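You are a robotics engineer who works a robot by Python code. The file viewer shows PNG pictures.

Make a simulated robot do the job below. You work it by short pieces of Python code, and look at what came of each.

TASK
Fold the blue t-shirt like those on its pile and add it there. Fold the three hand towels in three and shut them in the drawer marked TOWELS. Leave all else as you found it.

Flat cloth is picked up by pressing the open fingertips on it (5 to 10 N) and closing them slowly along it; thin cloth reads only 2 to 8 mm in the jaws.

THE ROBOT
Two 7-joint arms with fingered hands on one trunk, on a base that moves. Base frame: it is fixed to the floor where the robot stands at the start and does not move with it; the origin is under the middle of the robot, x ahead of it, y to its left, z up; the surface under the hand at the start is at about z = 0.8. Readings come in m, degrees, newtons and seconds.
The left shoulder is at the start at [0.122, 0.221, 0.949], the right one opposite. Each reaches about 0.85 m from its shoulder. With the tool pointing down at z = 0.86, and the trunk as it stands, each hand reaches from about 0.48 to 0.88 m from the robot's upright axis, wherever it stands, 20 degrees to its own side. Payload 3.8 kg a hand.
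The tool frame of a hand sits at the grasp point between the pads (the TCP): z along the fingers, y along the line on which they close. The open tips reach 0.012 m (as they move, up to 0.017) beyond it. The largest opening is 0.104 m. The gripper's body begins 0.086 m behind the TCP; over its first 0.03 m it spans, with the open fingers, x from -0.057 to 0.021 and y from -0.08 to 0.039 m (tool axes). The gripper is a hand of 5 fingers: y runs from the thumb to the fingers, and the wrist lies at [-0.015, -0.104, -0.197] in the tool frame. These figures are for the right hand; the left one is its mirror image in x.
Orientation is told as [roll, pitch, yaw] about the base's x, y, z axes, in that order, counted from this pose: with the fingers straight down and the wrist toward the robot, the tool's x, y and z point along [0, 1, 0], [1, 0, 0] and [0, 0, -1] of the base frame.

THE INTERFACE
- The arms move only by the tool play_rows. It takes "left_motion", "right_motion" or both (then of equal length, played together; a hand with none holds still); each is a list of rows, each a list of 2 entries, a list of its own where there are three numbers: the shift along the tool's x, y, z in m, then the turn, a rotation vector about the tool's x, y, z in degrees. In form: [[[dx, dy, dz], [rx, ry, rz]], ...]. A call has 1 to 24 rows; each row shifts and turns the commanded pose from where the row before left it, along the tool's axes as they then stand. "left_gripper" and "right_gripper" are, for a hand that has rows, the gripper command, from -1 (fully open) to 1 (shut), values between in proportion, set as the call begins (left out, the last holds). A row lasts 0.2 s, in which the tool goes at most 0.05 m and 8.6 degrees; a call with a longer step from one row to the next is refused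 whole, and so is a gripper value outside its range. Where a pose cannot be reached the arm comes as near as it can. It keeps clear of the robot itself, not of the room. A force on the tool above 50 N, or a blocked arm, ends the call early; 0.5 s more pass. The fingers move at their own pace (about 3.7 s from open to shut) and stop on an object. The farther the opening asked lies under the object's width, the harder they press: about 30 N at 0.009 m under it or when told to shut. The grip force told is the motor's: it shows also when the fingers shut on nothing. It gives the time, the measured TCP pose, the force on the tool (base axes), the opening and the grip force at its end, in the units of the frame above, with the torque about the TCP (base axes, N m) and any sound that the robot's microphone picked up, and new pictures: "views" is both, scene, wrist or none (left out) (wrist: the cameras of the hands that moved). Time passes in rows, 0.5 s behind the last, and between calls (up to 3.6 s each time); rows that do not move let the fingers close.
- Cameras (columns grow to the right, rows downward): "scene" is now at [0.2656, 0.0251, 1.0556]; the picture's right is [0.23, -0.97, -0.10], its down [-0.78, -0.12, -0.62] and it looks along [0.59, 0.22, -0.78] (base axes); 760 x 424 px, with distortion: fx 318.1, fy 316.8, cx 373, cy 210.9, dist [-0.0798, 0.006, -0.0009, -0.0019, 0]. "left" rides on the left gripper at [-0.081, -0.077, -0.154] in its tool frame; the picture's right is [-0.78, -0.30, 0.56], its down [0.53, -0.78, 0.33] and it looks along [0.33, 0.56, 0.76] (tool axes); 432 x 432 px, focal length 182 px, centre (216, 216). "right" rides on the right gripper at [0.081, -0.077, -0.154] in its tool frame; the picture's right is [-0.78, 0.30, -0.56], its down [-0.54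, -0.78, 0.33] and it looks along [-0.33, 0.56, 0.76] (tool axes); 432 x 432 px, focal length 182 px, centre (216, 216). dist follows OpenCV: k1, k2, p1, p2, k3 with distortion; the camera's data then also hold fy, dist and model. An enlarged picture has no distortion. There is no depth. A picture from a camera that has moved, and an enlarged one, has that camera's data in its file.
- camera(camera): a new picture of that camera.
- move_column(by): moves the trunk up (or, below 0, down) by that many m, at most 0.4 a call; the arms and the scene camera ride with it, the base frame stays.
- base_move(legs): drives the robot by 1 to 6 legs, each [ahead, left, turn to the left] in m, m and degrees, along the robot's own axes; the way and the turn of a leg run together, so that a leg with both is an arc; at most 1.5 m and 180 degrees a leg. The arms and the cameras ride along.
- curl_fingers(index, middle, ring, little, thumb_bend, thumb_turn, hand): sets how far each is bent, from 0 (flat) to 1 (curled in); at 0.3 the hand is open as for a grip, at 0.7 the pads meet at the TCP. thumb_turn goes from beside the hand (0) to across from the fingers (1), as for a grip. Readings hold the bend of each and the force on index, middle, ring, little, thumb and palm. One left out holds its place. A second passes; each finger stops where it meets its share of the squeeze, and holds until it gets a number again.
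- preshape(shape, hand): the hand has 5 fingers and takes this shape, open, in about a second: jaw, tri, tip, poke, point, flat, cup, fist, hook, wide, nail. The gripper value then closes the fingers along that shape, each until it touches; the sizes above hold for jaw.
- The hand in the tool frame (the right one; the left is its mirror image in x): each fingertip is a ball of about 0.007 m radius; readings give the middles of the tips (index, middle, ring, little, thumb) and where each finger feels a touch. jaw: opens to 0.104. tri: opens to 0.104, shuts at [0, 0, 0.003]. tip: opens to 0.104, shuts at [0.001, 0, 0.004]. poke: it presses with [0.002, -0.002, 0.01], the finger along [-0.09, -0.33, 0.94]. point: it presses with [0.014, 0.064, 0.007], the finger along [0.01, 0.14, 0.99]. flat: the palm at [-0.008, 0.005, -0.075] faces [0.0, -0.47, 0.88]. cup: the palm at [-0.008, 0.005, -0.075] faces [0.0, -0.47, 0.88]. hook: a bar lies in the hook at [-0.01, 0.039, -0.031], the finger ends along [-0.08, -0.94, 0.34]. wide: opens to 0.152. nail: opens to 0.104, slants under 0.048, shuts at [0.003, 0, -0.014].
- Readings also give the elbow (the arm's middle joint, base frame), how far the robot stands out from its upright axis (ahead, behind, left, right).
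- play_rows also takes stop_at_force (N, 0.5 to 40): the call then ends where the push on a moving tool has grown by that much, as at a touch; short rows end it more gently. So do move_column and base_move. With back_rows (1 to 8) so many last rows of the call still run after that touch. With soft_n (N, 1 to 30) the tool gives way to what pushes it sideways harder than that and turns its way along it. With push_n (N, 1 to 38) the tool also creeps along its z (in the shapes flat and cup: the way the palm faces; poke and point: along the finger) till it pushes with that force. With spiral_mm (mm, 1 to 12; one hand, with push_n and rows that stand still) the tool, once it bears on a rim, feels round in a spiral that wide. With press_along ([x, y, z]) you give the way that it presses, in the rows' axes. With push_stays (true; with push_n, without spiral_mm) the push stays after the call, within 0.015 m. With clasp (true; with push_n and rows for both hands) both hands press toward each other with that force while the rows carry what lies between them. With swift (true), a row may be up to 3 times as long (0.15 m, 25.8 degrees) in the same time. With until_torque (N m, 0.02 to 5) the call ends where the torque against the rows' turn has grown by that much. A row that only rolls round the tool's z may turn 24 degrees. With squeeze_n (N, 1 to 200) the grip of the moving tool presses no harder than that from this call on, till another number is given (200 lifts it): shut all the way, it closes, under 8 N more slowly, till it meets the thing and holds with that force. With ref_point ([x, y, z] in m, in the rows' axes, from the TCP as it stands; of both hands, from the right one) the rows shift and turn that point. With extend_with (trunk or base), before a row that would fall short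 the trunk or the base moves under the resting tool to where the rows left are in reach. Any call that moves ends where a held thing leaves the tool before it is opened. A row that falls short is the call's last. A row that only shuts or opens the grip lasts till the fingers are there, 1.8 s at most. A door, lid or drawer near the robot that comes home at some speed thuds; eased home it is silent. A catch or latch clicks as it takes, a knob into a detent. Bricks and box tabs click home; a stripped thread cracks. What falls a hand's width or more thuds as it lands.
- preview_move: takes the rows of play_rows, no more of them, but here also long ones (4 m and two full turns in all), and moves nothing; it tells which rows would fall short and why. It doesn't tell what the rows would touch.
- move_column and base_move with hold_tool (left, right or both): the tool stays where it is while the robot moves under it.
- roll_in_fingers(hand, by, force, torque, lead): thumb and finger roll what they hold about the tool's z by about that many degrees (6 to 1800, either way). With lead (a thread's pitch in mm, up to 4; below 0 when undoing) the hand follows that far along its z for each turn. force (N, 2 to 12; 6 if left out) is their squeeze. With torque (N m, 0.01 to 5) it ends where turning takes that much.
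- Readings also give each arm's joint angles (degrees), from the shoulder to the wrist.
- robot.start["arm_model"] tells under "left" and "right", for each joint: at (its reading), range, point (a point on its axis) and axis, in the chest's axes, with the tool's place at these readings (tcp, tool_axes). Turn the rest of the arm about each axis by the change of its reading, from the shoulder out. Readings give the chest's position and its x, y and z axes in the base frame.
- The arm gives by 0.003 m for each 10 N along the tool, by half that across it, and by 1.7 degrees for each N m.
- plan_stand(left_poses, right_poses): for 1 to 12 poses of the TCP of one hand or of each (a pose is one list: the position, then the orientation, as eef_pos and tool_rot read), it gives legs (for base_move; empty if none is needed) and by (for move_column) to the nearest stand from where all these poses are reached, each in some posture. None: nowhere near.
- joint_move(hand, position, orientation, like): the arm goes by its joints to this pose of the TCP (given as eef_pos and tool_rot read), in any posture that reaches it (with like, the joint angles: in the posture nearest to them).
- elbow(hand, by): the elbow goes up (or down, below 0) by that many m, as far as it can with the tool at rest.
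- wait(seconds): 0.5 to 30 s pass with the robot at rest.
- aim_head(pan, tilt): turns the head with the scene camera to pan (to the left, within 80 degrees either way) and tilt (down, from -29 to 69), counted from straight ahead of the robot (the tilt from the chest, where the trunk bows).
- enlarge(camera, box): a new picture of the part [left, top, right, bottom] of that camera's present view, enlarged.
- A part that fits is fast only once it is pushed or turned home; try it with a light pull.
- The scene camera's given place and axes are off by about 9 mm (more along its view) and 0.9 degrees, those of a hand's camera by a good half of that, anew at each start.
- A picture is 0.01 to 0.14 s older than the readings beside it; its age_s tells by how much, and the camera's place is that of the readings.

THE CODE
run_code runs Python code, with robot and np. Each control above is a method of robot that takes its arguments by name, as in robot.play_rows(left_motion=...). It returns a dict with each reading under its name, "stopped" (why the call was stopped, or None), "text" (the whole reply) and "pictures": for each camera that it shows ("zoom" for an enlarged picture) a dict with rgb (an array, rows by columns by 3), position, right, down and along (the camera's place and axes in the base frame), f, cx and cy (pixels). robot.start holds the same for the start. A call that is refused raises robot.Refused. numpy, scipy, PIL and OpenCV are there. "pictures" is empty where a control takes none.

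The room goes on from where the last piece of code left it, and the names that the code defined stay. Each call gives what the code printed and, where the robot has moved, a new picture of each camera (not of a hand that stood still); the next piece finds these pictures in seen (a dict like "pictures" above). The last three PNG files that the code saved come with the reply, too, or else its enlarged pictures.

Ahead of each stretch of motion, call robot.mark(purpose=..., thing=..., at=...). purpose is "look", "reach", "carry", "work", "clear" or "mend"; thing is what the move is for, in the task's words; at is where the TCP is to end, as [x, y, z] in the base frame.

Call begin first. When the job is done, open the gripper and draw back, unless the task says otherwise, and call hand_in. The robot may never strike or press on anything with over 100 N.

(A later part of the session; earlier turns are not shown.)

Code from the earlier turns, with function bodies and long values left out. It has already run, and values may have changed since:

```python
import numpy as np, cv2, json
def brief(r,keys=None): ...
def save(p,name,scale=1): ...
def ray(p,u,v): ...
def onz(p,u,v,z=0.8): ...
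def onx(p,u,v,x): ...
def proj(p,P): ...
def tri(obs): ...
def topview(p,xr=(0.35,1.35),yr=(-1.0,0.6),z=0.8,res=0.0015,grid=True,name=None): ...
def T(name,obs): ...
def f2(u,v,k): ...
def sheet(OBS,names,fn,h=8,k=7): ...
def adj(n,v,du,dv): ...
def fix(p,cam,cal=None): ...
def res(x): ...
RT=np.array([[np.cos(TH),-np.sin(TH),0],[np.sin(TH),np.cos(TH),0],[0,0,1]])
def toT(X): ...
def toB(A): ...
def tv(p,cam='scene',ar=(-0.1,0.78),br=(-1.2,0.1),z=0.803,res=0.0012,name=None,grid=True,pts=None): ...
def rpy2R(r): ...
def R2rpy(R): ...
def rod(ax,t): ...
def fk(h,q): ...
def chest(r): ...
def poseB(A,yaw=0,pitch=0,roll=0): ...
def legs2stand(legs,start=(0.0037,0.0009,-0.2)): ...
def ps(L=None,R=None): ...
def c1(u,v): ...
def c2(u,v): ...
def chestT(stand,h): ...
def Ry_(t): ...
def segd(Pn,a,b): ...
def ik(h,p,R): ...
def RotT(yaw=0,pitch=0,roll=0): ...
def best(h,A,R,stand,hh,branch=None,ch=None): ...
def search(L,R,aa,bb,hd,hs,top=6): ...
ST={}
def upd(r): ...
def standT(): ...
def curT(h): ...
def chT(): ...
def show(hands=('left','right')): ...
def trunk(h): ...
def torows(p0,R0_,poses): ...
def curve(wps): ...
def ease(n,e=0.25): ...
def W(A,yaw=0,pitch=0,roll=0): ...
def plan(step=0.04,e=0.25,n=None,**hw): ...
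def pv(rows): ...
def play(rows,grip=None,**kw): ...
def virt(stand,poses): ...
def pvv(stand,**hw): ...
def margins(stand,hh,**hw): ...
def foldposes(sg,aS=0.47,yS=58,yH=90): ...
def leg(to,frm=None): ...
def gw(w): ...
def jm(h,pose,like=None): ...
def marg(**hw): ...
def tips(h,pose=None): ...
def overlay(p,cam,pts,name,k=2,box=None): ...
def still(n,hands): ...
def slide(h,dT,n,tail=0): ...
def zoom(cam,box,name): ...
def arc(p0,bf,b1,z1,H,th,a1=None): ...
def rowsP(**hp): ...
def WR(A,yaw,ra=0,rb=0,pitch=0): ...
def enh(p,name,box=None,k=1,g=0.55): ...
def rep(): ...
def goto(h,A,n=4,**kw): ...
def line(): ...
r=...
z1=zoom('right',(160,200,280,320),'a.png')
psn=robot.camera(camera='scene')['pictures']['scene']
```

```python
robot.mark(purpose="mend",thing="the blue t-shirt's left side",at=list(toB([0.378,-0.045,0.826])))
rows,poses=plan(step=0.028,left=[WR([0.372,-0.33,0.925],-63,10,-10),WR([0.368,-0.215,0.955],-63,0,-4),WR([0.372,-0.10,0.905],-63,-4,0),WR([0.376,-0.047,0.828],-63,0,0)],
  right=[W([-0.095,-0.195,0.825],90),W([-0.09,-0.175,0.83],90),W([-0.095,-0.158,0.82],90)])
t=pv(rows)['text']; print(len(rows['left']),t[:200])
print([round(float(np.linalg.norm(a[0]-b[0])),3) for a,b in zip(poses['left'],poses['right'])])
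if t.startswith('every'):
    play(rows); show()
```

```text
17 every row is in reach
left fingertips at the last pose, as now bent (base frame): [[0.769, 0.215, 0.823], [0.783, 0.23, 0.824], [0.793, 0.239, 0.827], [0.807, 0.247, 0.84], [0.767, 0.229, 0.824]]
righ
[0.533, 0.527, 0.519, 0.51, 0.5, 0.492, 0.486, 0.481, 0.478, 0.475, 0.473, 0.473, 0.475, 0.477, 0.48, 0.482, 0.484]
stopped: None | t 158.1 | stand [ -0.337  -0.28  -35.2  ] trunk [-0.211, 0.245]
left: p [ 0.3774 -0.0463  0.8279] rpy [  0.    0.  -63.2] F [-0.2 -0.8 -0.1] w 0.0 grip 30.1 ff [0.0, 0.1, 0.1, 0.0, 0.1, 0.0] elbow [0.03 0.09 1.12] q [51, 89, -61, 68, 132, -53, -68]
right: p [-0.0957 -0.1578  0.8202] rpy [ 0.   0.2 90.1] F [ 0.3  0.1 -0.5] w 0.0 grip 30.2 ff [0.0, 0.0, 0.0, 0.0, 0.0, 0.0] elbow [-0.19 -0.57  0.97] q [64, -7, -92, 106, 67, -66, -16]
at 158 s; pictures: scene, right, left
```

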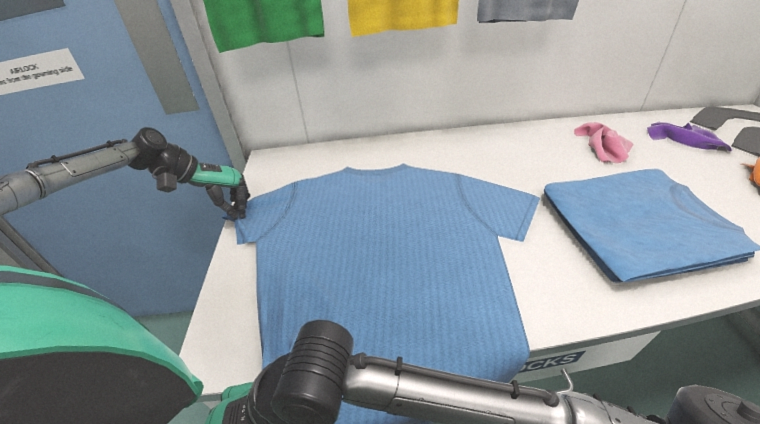

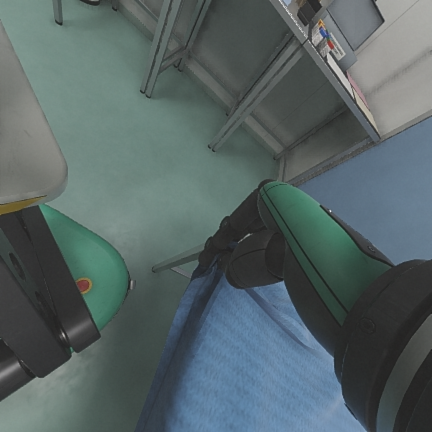

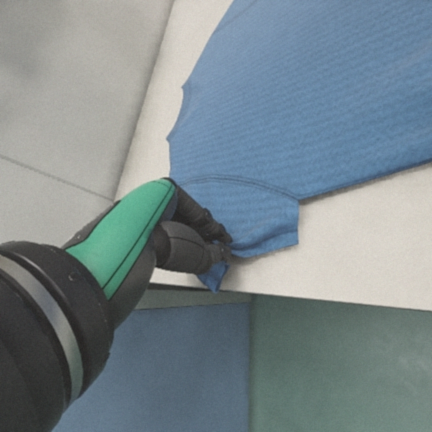

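```python
robot.mark(purpose="clear",thing="the blue t-shirt's hem corner",at=list(toB([0.02,-0.45,0.97])))
play({'right':still(4,['right'])['right']+slide('right',[0.005,0,0.05],4)},grip={'right':gw(0.05)}); show(['right'])
z1=zoom('right',(100,150,320,370),'a.png')
if np.linalg.norm(ST['right_contact_force'])<1.5:
    rows,poses=plan(right=[W([-0.04,-0.30,0.94],70),W([0.02,-0.52,0.98],40)]); t=pv(rows)['text']; print(t[:100])
    play(rows); show()
    psn=robot.camera(camera='scene')['pictures']['scene']
    tv(psn,name='b.png',br=(-0.9,0.1),ar=(-0.2,0.75),res=0.001); zoom('scene',(230,330,430,424),'c.png')
```

```text
stopped: None | t 160.9 | stand [ -0.337  -0.28  -35.2  ] trunk [-0.211, 0.245]
right: p [-0.0909 -0.1578  0.8699] rpy [ 0.   0.2 90.1] F [ 0.2  0.1 -0.2] w 0.0514 grip 0.1 ff [0.0, 0.1, 0.1, 0.0, 0.0, 0.0] elbow [-0.17 -0.57  0.99] q [70, -10, -87, 107, 72, -70, -13]
every row is in reach
right fingertips at the last pose, as now bent (base frame): [[0.52, -0.277, 0
stopped: None | t 163.5 | stand [ -0.337  -0.28  -35.2  ] trunk [-0.211, 0.245]
left: p [ 0.3775 -0.0464  0.8278] rpy [  0.    0.  -63.2] F [-0.2 -0.8 -0.2] w 0.0 grip 30.3 ff [0.0, 0.0, 0.1, 0.0, 0.1, 0.0] elbow [0.03 0.09 1.12] q [51, 89, -61, 68, 132, -53, -68]
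right: p [ 0.02   -0.52    0.9796] rpy [ 0.1 -0.2 40. ] F [-0.1  0.1 -0.5] w 0.0514 grip 0.0 ff [0.0, 0.0, 0.1, 0.0, 0.0, 0.1] elbow [-0.32 -0.76  1.07] q [80, 38, -62, 114, 86, -73, -4]
at 163 s; pictures: scene, right, a.png, b.png, c.png
```

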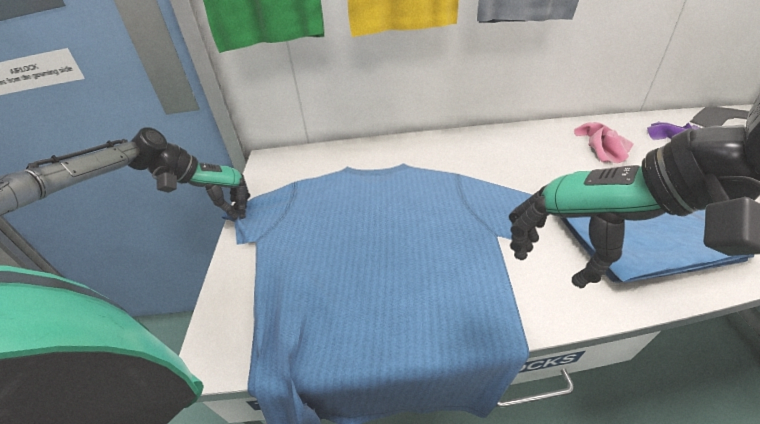

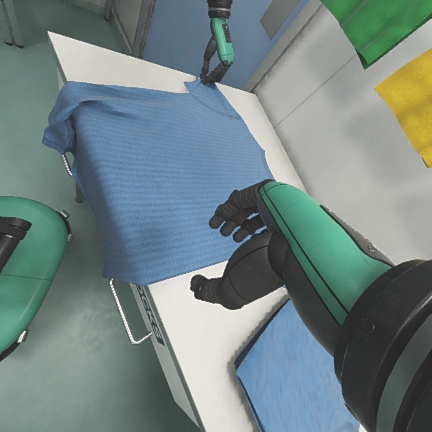

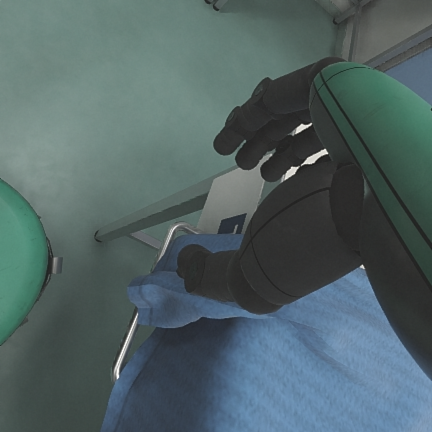

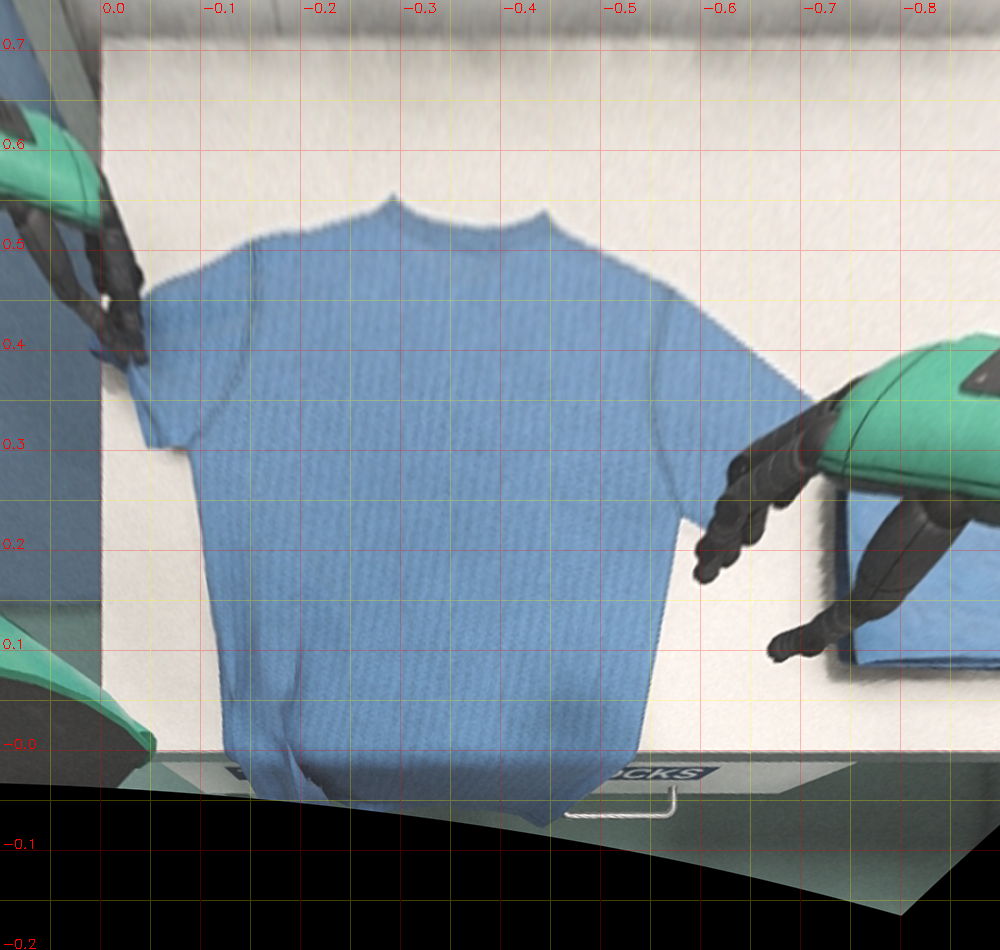

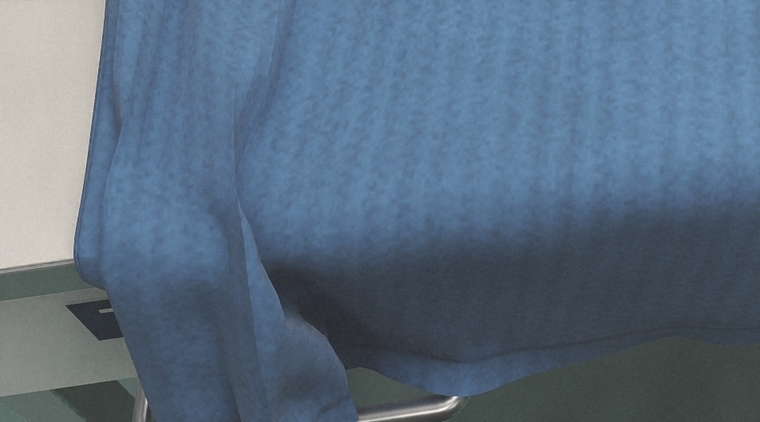

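```python
z1=zoom('right',(25,75,125,175),'a.png'); enh(z1,'a.png',None,2.4,0.8)
robot.mark(purpose="look",thing="the blue t-shirt's hem corner",at=list(toB([0.02,-0.52,0.98])))
r=upd(robot.aim_head(pan=35,tilt=45)); 
z2=zoom('scene',(260,280,440,424),'b.png')
```

```text
at 165 s; pictures: scene, a.png, b.png
```

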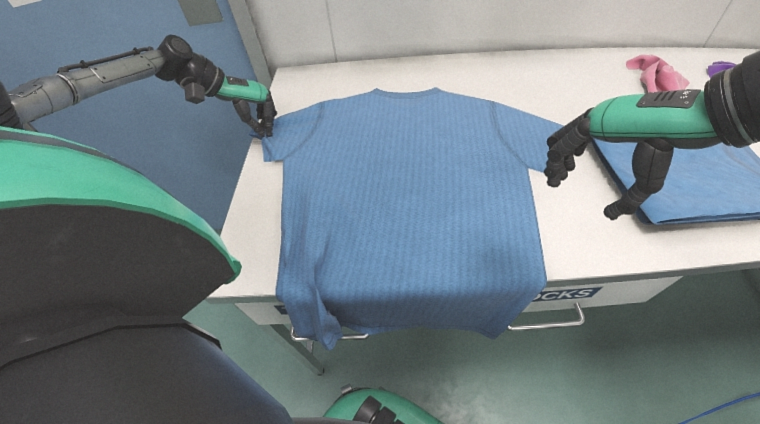

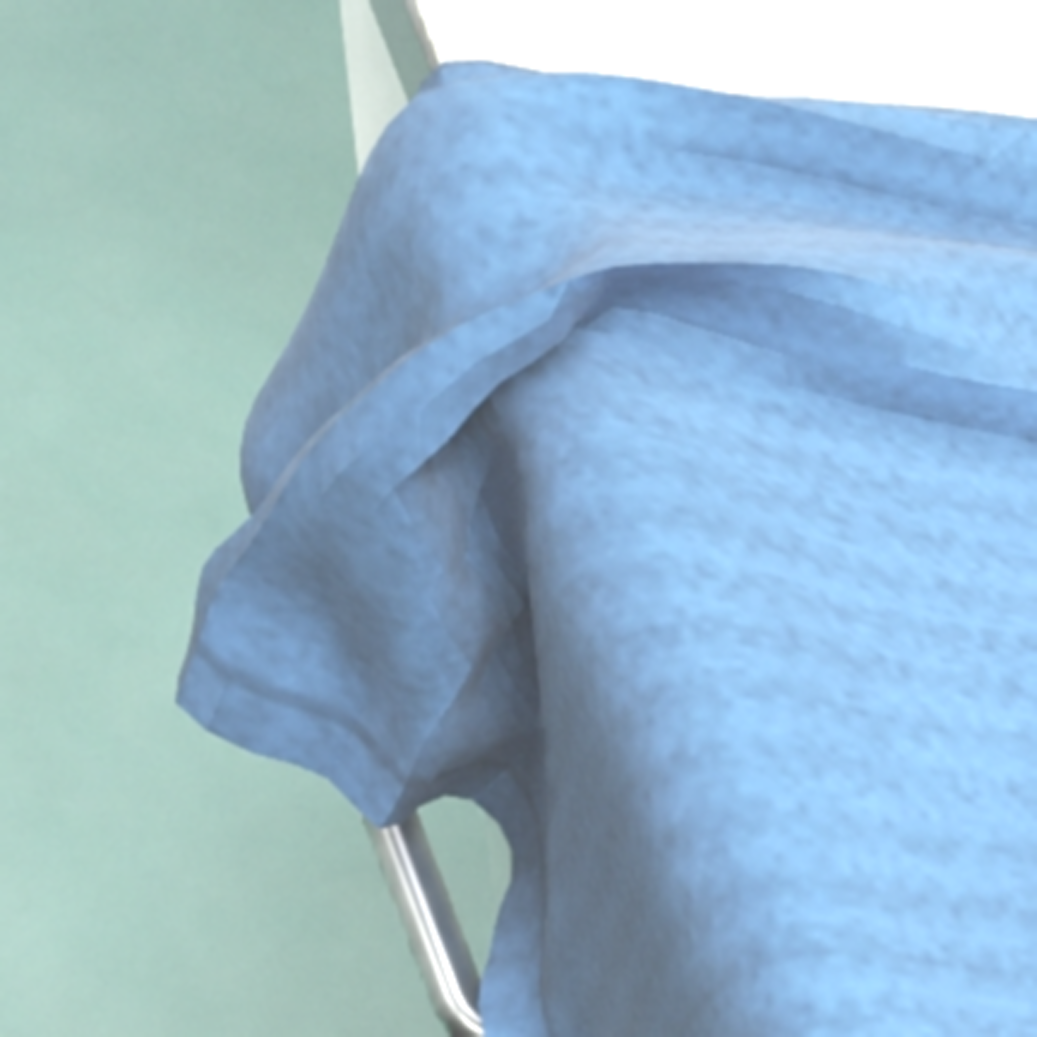

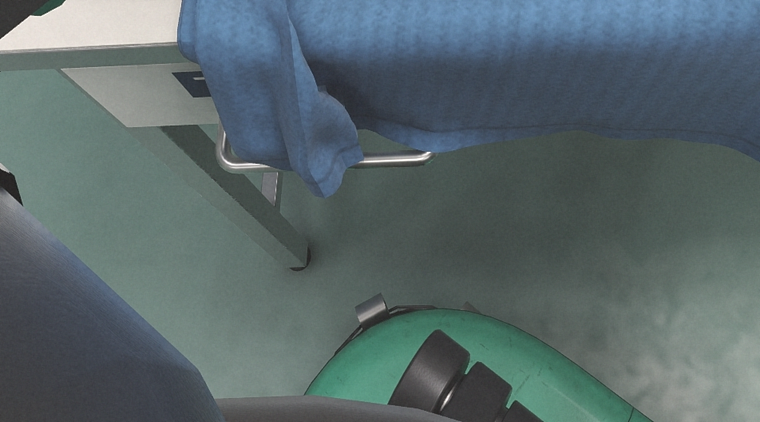

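```python
stD=(-0.26,-0.385,0)
margins(stD,0.15,left=[curT('left'),WR([0.454,-0.115,0.835],-50,0,-14)],right=[W([0.28,-0.655,0.81],50),WR([0.454,-0.725,0.85],50,0,-14)])
robot.mark(purpose="mend",thing="the blue t-shirt, to draw it back onto the table",at=list(toB([0.28,-0.655,0.815])))
r=upd(robot.base_move(legs=[leg(stD)],hold_tool='left')); show()
r=upd(robot.aim_head(pan=0,tilt=42)); psn=r['pictures']['scene']
tv(psn,name='b.png',br=(-0.9,0.1),ar=(-0.2,0.75),res=0.001)
```

```text
left [(16, 0.6), (30, 0.59)]
right [(67, 0.47), (12, 0.61)]
stopped: None | t 170.4 | stand [-0.264 -0.384 -0.2  ] trunk [-0.211, 0.245]
left: p [ 0.3759 -0.0465  0.8274] rpy [ -0.1   0.1 -63.2] F [-0.  -0.6 -0.2] w 0.0 grip 30.4 ff [0.0, 0.0, 0.1, 0.0, 0.0, 0.0] elbow [0.02 0.02 1.06] q [77, 42, -63, 44, 105, -72, -71]
right: p [ 0.1704 -0.3746  0.9796] rpy [ 0.  -0.1 75.2] F [-0.1  0.1 -0.3] w 0.0514 grip 0.0 ff [0.0, 0.0, 0.0, 0.0, 0.0, 0.0] elbow [ 0.03 -0.76  1.07] q [80, 38, -62, 114, 85, -73, -4]
at 172 s; pictures: scene, right, b.png
```

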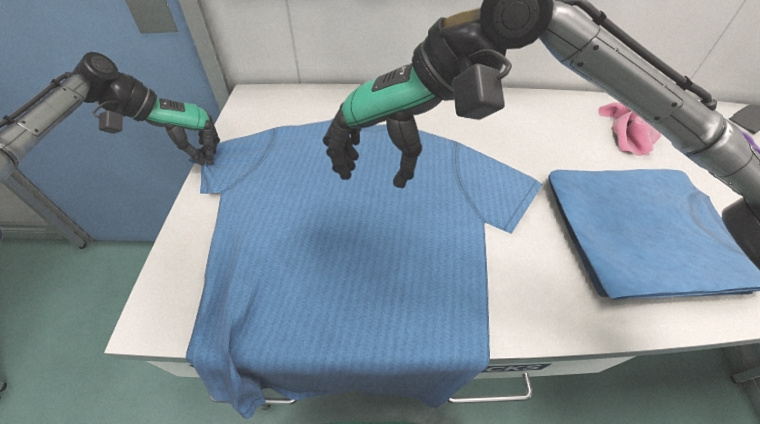

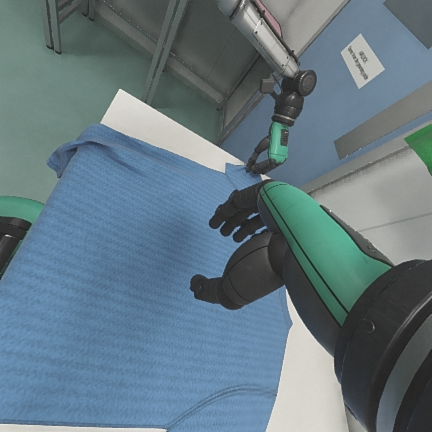

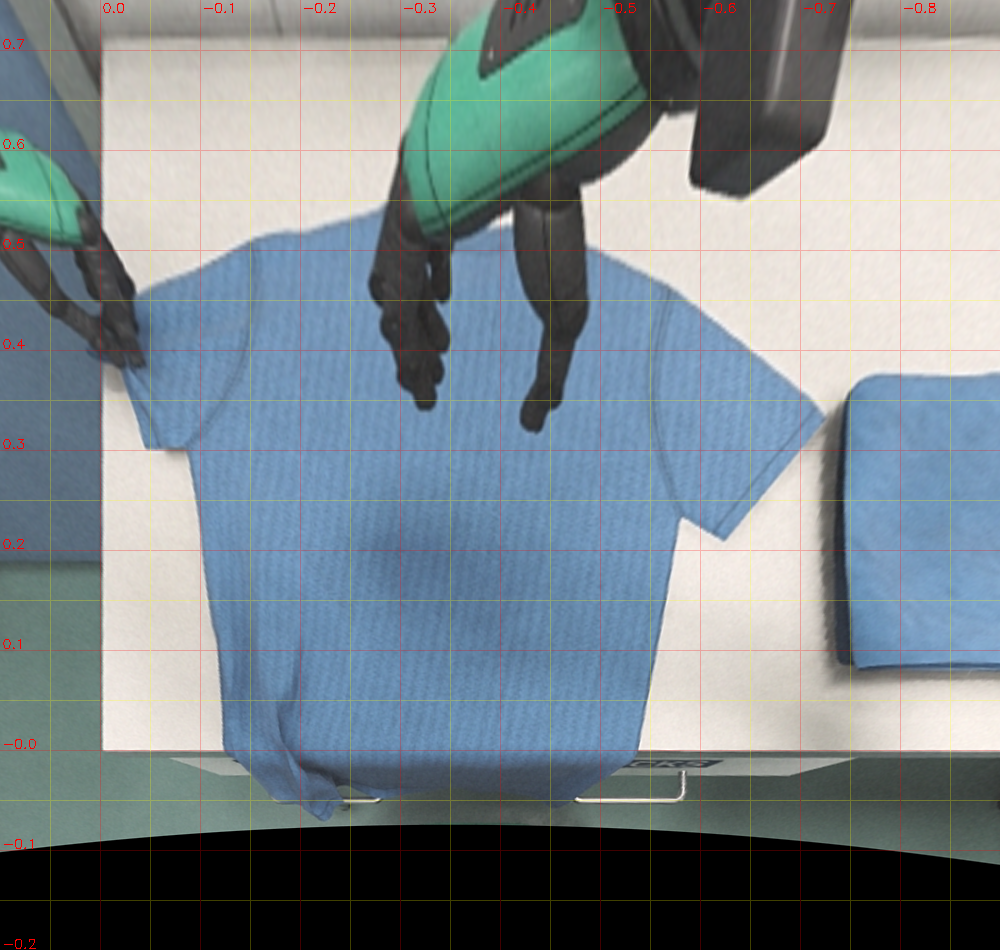

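```python
nR=np.array([0.622,0.783]); gR=np.array([0.285,-0.685])+nR*0.032
rows,poses=plan(right=[W([0.27,-0.58,0.92],58),W([*gR,0.84],51.5)]); t=pv(rows)['text']; print(t[:60])
play(rows,grip={'right':gw(0.038)},squeeze_n=16); show(['right'])
pr=robot.camera(camera='right')['pictures']['right']
def local(h,p,name,half=0.1,res=0.0004,z=0.803):
    c=curT(h)[0]; return tv(p,h,ar=(c[0]-half,c[0]+half),br=(c[1]-half,c[1]+half),res=res,z=z,pts=list(tips(h)),name=name)
local('right',pr,'a.png'); print(tips('right'))
```

```text
every row is in reach
right fingertips at the last pose, as 
stopped: None | t 174.3 | stand [-0.265 -0.384 -0.2  ] trunk [-0.211, 0.245]
right: p [ 0.3055 -0.66    0.84  ] rpy [ 0.3  0.1 51.9] F [ 0.1 -0.1 -0.6] w 0.0396 grip 0.1 ff [0.0, 0.0, 0.0, 0.0, 0.0, 0.1] elbow [-0.06 -0.84  1.04] q [62, 60, -56, 86, 94, -59, -37]
[[ 0.3159 -0.6372  0.8359]
 [ 0.3304 -0.6462  0.8364]
 [ 0.3448 -0.6563  0.8388]
 [ 0.3573 -0.6637  0.8518]
 [ 0.2885 -0.6813  0.8381]]
at 174 s; pictures: scene, right, a.png
```

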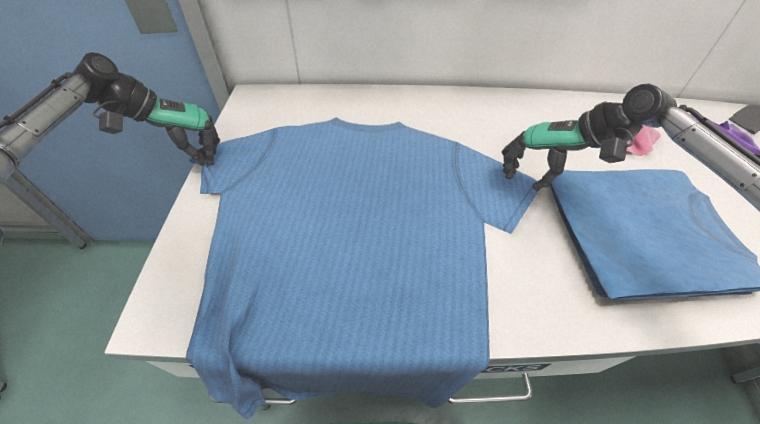

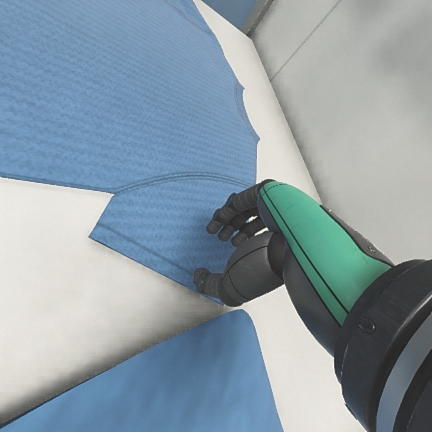

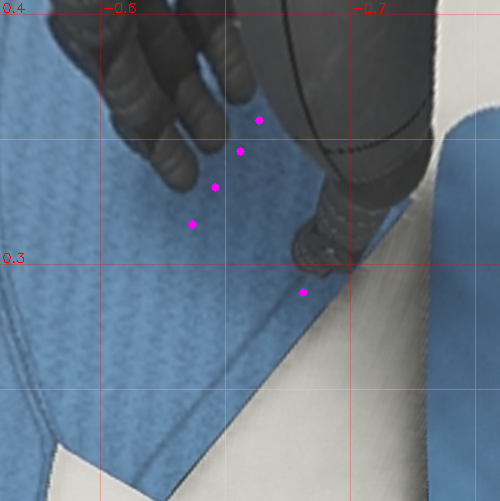

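```python
def fz(h): return float((RT.T@np.array(ST[h+'_contact_force']))[2])
def tipinfo(h): print('   tips',[ST[h+'_fingertips'][i] for i in(0,1,4)],'z',np.round(tips(h)[[0,1,4],2],4))
rows,_=plan(step=0.008,right=[W([*gR,0.816],51.5,-1.5)]); play(rows); show(['right']); tipinfo('right')
for i in range(3):
    play(still(5,['right']),push_n=1.3); print(np.round(curT('right')[0],4),fz('right'))
    if fz('right')>0.6: break
tipinfo('right')
```

```text
stopped: None | t 175.4 | stand [-0.265 -0.384 -0.2  ] trunk [-0.211, 0.245]
right: p [ 0.304  -0.6603  0.8155] rpy [-0.2 -1.3 51.4] F [-0.1 -0.1 -0.3] w 0.0396 grip 0.0 ff [0.1, 0.1, 0.1, 0.1, 0.1, 0.0] elbow [-0.07 -0.84  1.04] q [60, 60, -58, 86, 95, -54, -39]
   tips [[0.0059, 0.0244, 0.0041], [-0.0111, 0.0263, 0.0035], [0.0002, -0.0272, 0.0019]] z [0.8119 0.8126 0.813 ]
[ 0.3042 -0.6602  0.8128] -0.1
[ 0.3045 -0.6601  0.8125] 1.3
   tips [[0.0059, 0.0244, 0.0041], [-0.0111, 0.0263, 0.0035], [0.0001, -0.0269, 0.0029]] z [0.8089 0.8096 0.809 ]
at 178 s; pictures: scene, right
```

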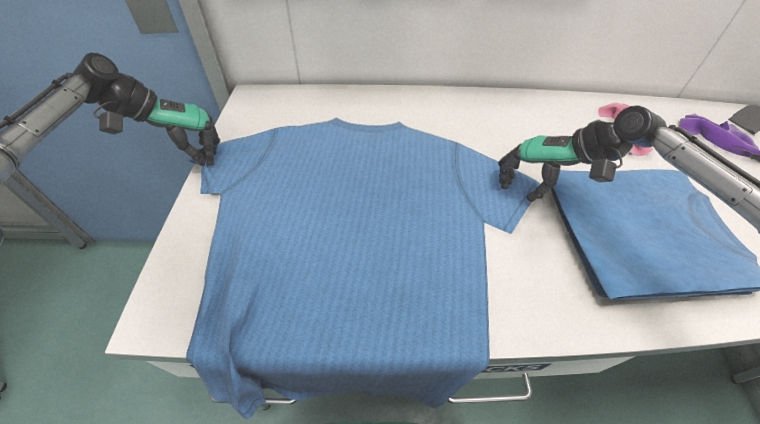

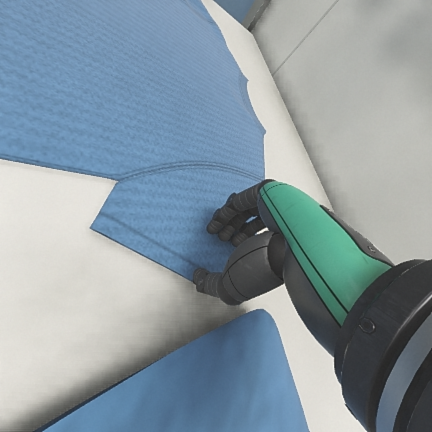

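```python
play(still(9,['right']),grip={'right':1},push_n=1.3,squeeze_n=16); show(['right']); tipinfo('right')
z1=zoom('right',(150,180,290,320),'a.png')
r=play({'right':slide('right',[0.004,-0.002,0.03],4,0)},stop_at_force=4); show(['right']); tipinfo('right')
z1=zoom('right',(150,180,290,320),'b.png')
```

```text
stopped: None | t 182.2 | stand [-0.265 -0.384 -0.2  ] trunk [-0.211, 0.245]
right: p [ 0.3044 -0.6598  0.8131] rpy [-0.3 -1.3 51.4] F [-0.2  0.3  1. ] w 0.0 grip 16.2 ff [0.0, 0.1, 0.1, 0.1, 0.1, 0.1] elbow [-0.07 -0.84  1.04] q [60, 60, -58, 86, 95, -54, -39]
   tips [[0.0037, 0.003, 0.0045], [-0.0117, 0.0025, 0.0054], [-0.0009, -0.0052, 0.0038]] z [0.8086 0.8078 0.8092]
stopped: None | t 184.0 | stand [-0.265 -0.384 -0.2  ] trunk [-0.212, 0.244]
right: p [ 0.3078 -0.6614  0.8425] rpy [-0.3 -1.3 51.3] F [-0.2  0.7 -0.6] w 0.0 grip 16.3 ff [0.1, 0.1, 0.1, 0.1, 0.1, 0.0] elbow [-0.07 -0.84  1.05] q [62, 61, -56, 87, 95, -57, -37]
   tips [[0.0037, 0.003, 0.0045], [-0.0117, 0.0025, 0.0054], [-0.0009, -0.0052, 0.0038]] z [0.838  0.8372 0.8386]
at 184 s; pictures: scene, right, a.png, b.png
```

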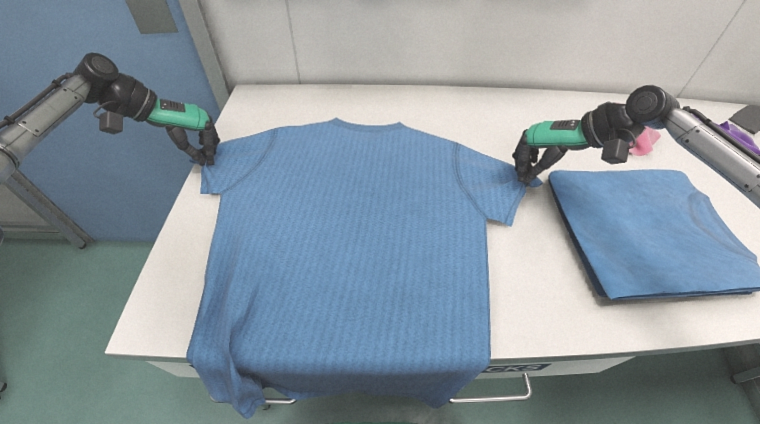

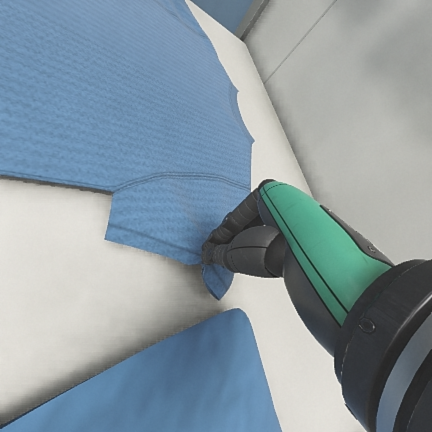

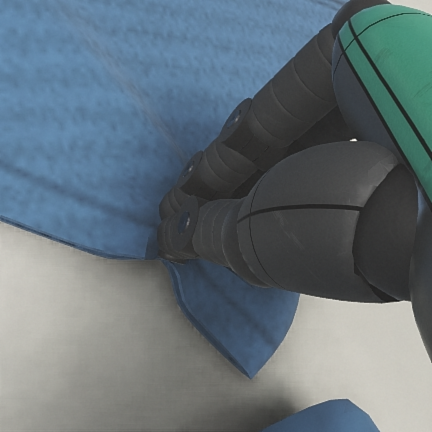

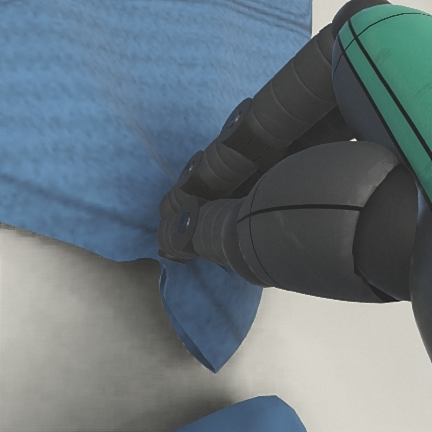

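```python
robot.mark(purpose="mend",thing="the blue t-shirt, drawn back onto the table",at=list(toB([0.466,-0.73,0.836])))
rows,poses=plan(step=0.014,left=[WR([0.408,-0.064,0.832],-57,0,-6),WR([0.456,-0.112,0.834],-52,0,-14)],right=[WR([0.385,-0.684,0.842],52,0,-6),WR([0.468,-0.731,0.836],50,0,-15)])
t=pv(rows)['text']; print(len(rows['left']),t[:200]); print([round(float(np.linalg.norm(a[0]-b[0])),3) for a,b in zip(poses['left'],poses['right'])])
if t.startswith('every'):
    play(rows); show()
    psn=robot.camera(camera='scene')['pictures']['scene']
    tv(psn,name='b.png',br=(-0.9,0.1),ar=(-0.2,0.75),res=0.001); zoom('scene',(190,290,370,424),'c.png')
```

```text
13 every row is in reach
left fingertips at the last pose, as now bent (base frame): [[0.862, 0.162, 0.828], [0.871, 0.18, 0.832], [0.878, 0.191, 0.838], [0.887, 0.201, 0.854], [0.856, 0.176, 0.83]]
righ
[0.619, 0.619, 0.619, 0.619, 0.619, 0.619, 0.619, 0.619, 0.619, 0.619, 0.619, 0.619, 0.619]
stopped: None | t 187.4 | stand [-0.265 -0.384 -0.2  ] trunk [-0.212, 0.244]
left: p [ 0.4564 -0.1123  0.8336] rpy [ 10.9  -8.4 -52.9] F [-0.1  0.2 -0.4] w 0.0 grip 29.6 ff [0.0, 0.1, 0.0, 0.0, 0.0, 0.0] elbow [ 0.03 -0.01  1.04] q [75, 36, -61, 47, 98, -50, -62]
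right: p [ 0.4679 -0.7313  0.8364] rpy [-11.7 -10.   50.9] F [-0.3  0.6 -0.2] w 0.0 grip 16.4 ff [0.0, 0.1, 0.0, 0.0, 0.1, 0.0] elbow [ 0.05 -0.72  1.06] q [80, 28, -47, 19, 97, -58, -83]
at 190 s; pictures: scene, right, left, b.png, c.png
```

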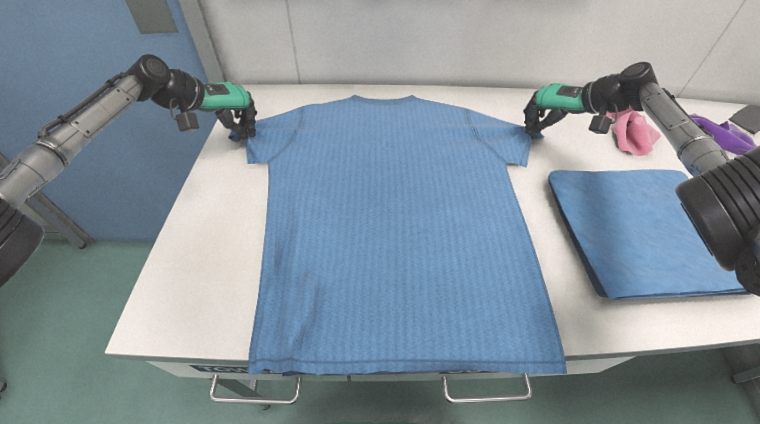

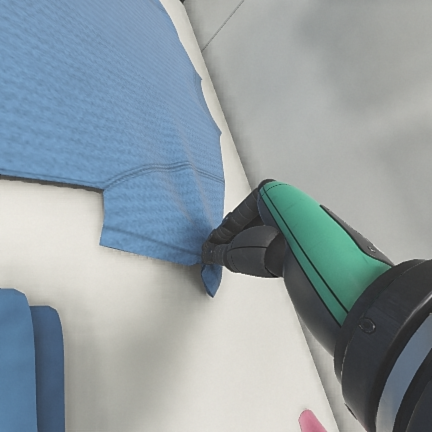

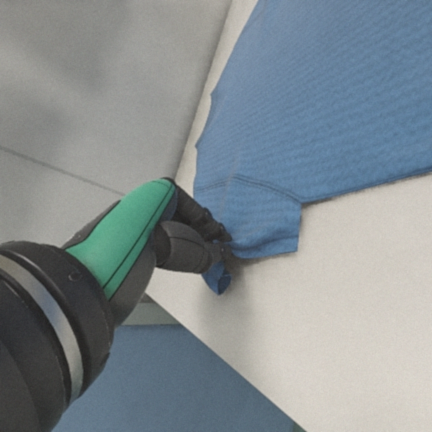

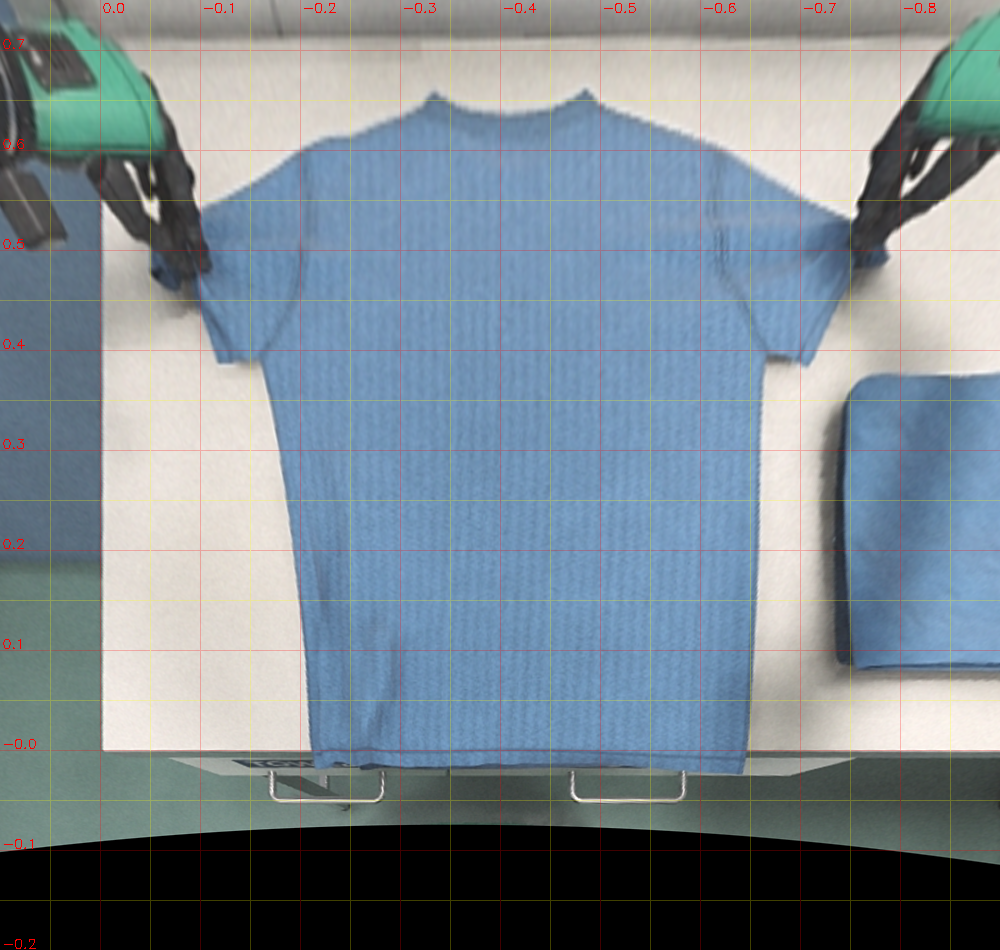

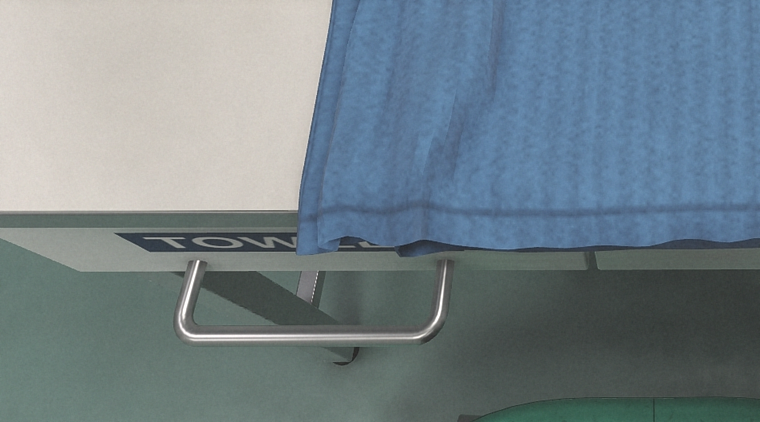

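```python
robot.mark(purpose="clear",thing="the blue t-shirt's right cuff",at=list(toB([0.2,-0.55,0.95])))
rows,_=plan(step=0.008,right=[WR([0.459,-0.724,0.822],54,0,-10)]); play(rows)
rows={'right':slide('right',[-0.004,-0.006,0.002],4)}; 
p,R=curT('right'); p1=p+np.array([-0.004,-0.006,0.002])
c,_=curve([(p1,R),WR([0.44,-0.72,0.87],56,0,-6),W([0.30,-0.62,0.95],75),W([0.17,-0.52,0.96],105)])
ps_=[c(t) for t in ease(15)]
rows['right']+=torows(p1,R,ps_); t=pv(rows)['text']; print(t[:200], max(np.linalg.norm(r_[0]) for r_ in rows['right']), max(np.linalg.norm(r_[1]) for r_ in rows['right']))
play(rows,grip={'right':gw(0.038)}); show()
stL=(-0.315,-0.275,-35)
robot.mark(purpose="reach",thing="the blue t-shirt's left hem corner",at=list(toB([0.018,-0.235,0.815])))
upd(robot.aim_head(pan=30,tilt=40))
r=upd(robot.base_move(legs=[leg(stL)],hold_tool='left')); show()
tv(r['pictures']['scene'],name='b.png',br=(-0.9,0.1),ar=(-0.2,0.75),res=0.001)
```

```text
every row is in reach
right fingertips at the last pose, as now bent (base frame): [[0.647, -0.278, 0.956], [0.66, -0.271, 0.954], [0.677, -0.268, 0.959], [0.689, -0.259, 0.972], [0.654, -0.283, 0.956 0.03804307821404572 5.97
stopped: None | t 195.3 | stand [-0.265 -0.384 -0.2  ] trunk [-0.212, 0.244]
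left: p [ 0.4559 -0.1124  0.834 ] rpy [ 11.   -8.4 -52.9] F [-0.2  0.1 -0.2] w 0.0 grip 30.1 ff [0.0, 0.0, 0.0, 0.0, 0.1, 0.0] elbow [ 0.03 -0.01  1.04] q [75, 36, -61, 47, 98, -50, -62]
right: p [ 0.1699 -0.5197  0.9594] rpy [ -0.2   0.2 104.8] F [-0.2  0.  -0.8] w 0.0387 grip 0.0 ff [0.1, 0.0, 0.0, 0.0, 0.1, 0.1] elbow [-0.03 -0.82  1.06] q [72, 54, -54, 107, 109, -87, -54]
stopped: None | t 202.1 | stand [ -0.313  -0.273 -34.5  ] trunk [-0.212, 0.245]
left: p [ 0.4515 -0.1041  0.8338] rpy [ 11.2  -8.7 -52.4] F [-0.2  0.   0.2] w 0.0 grip 29.3 ff [0.0, 0.0, 0.0, 0.0, 0.0, 0.0] elbow [0.05 0.09 1.11] q [50, 85, -57, 77, 113, -29, -45]
right: p [-0.0355 -0.6286  0.9596] rpy [-0.2  0.2 70.6] F [-0.2  0.1 -0.6] w 0.0387 grip 0.1 ff [0.0, 0.0, 0.0, 0.0, 0.0, 0.1] elbow [-0.37 -0.77  1.06] q [72, 54, -54, 107, 110, -87, -54]
at 202 s; pictures: scene, right, left, b.png
```

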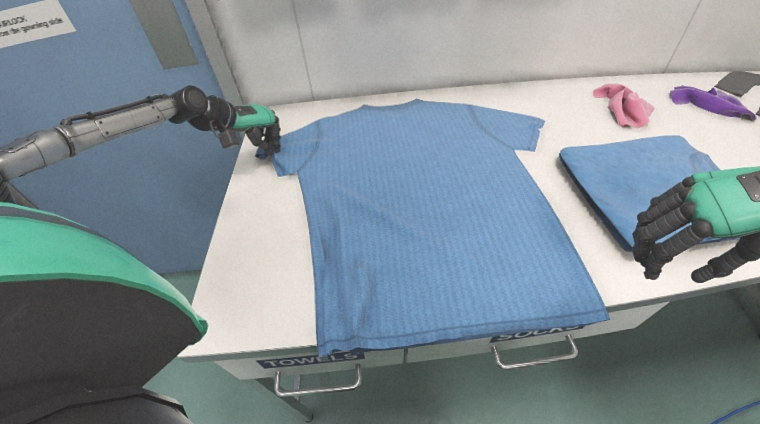

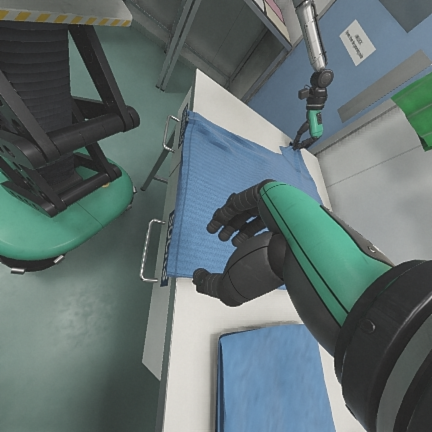

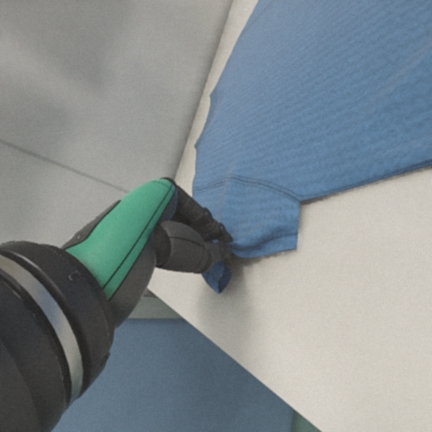

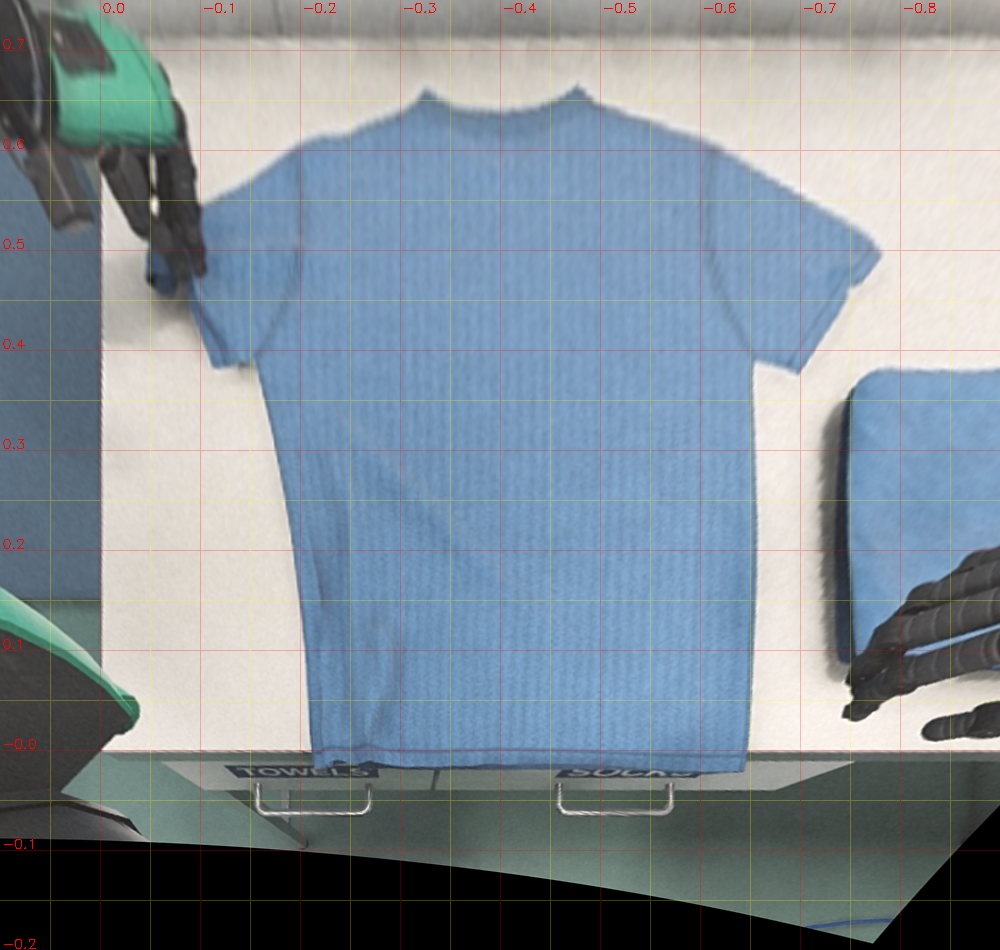

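```python
gR=np.array([0.014,-0.242])
rows,poses=plan(right=[W([0.0,-0.40,0.92],82),W([*gR,0.845],90,-1)]); t=pv(rows)['text']; print(t[:60])
play(rows,grip={'right':gw(0.03)}); show(['right'])
pr=robot.camera(camera='right')['pictures']['right']
local('right',pr,'a.png'); print(tips('right'))
z1=zoom('right',(150,180,290,320),'b.png')
```

```text
every row is in reach
right fingertips at the last pose, as 
stopped: None | t 204.8 | stand [ -0.313  -0.273 -34.5  ] trunk [-0.212, 0.245]
right: p [ 0.0138 -0.2416  0.8452] rpy [-0.2 -1.  89.7] F [-0.1  0.  -0.4] w 0.0316 grip 0.0 ff [0.0, 0.0, 0.0, 0.0, 0.0, 0.0] elbow [-0.17 -0.61  0.99] q [70, 1, -82, 98, 82, -68, -34]
[[ 0.0081 -0.2196  0.8413]
 [ 0.0255 -0.2199  0.8419]
 [ 0.042  -0.2188  0.8448]
 [ 0.0566 -0.2176  0.8586]
 [ 0.0137 -0.2652  0.8434]]
at 205 s; pictures: scene, right, a.png, b.png
```

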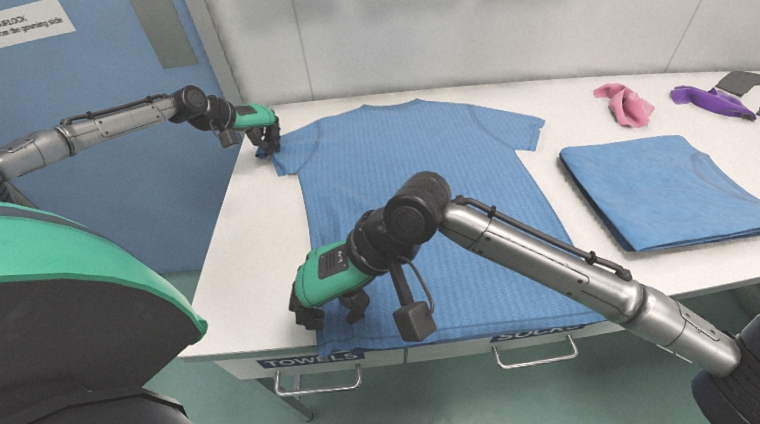

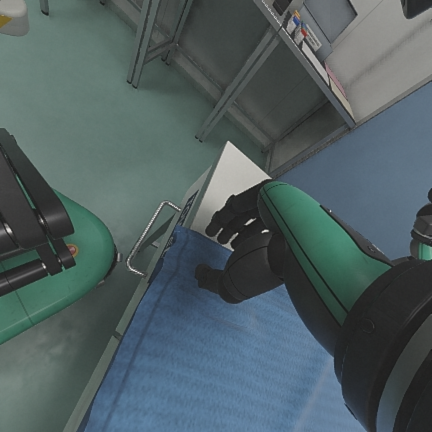

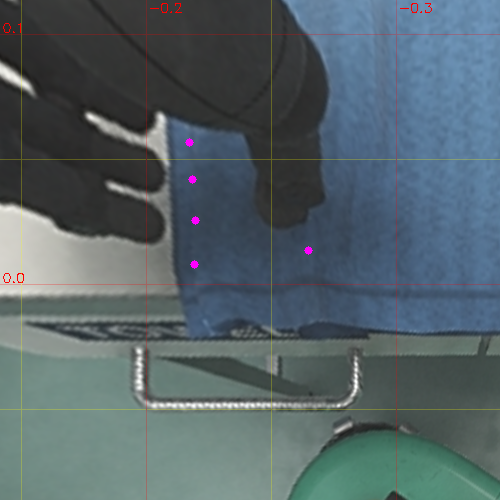

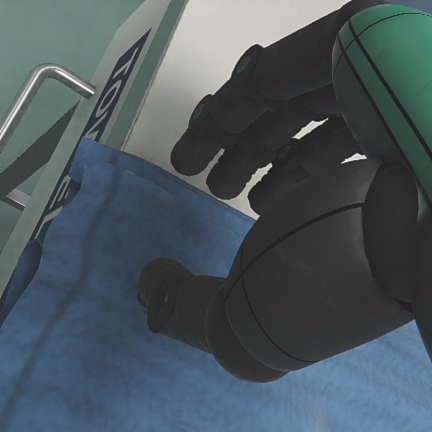

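```python
def touch(hands,pn=1.3,n=5,tries=4):
    todo=list(hands); f0={h:fz(h) for h in hands}
    for i in range(tries):
        play(still(n,todo),push_n=pn)
        print('touch',[(h,round(float(curT(h)[0][2]),4),fz(h)) for h in todo])
        todo=[h for h in todo if fz(h)<0.6]
        if not todo: break
gR=np.array([0.014,-0.237])
rows,_=plan(step=0.008,right=[W([*gR,0.8165],90,-1)]); play(rows); show(['right'])
if fz('right')<0.6: touch(['right'])
robot.mark(purpose="work",thing="fold the blue t-shirt's left side in",at=list(toB([0.014,-0.33,0.826])))
play(still(8,['right']),grip={'right':1},push_n=1.3,squeeze_n=16); show(['right']); tipinfo('right')
r=play({'right':slide('right',[0.0,0.012,0.025],4,0)},stop_at_force=4); show(['right']); tipinfo('right')
z1=zoom('right',(150,180,290,320),'b.png'); zoom('scene',(250,280,430,390),'c.png')
```

```text
stopped: None | t 206.0 | stand [ -0.313  -0.273 -34.5  ] trunk [-0.212, 0.245]
right: p [ 0.0138 -0.237   0.8168] rpy [ 0.3 -1.1 90.2] F [ 0.   0.2 -0.3] w 0.0316 grip 0.0 ff [0.0, 0.0, 0.0, 0.0, 0.0, 0.0] elbow [-0.17 -0.6   0.98] q [68, 0, -84, 95, 81, -67, -37]
touch [('right', 0.8144, 2.5)]
stopped: None | t 211.1 | stand [ -0.313  -0.273 -34.5  ] trunk [-0.212, 0.245]
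right: p [ 0.014  -0.2368  0.8158] rpy [ 0.3 -1.1 90.3] F [0.2 0.3 1. ] w 0.0 grip 15.8 ff [0.1, 0.0, 0.0, 0.1, 0.1, 0.0] elbow [-0.17 -0.6   0.98] q [67, 0, -84, 95, 81, -66, -37]
   tips [[0.0041, 0.0073, 0.0046], [-0.0125, 0.0041, 0.0048], [-0.0016, -0.0084, 0.0038]] z [0.8114 0.811  0.8118]
stopped: None | t 212.6 | stand [ -0.313  -0.273 -34.5  ] trunk [-0.211, 0.245]
right: p [ 0.0138 -0.2253  0.8403] rpy [ 0.3 -1.1 90.2] F [ 0.4  0.1 -0.6] w 0.0 grip 15.9 ff [0.0, 0.1, 0.1, 0.0, 0.0, 0.0] elbow [-0.16 -0.6   0.99] q [69, -2, -82, 96, 81, -68, -34]
   tips [[0.0041, 0.0073, 0.0046], [-0.0125, 0.0041, 0.0048], [-0.0016, -0.0084, 0.0038]] z [0.8359 0.8355 0.8363]
at 213 s; pictures: scene, right, b.png, c.png
```

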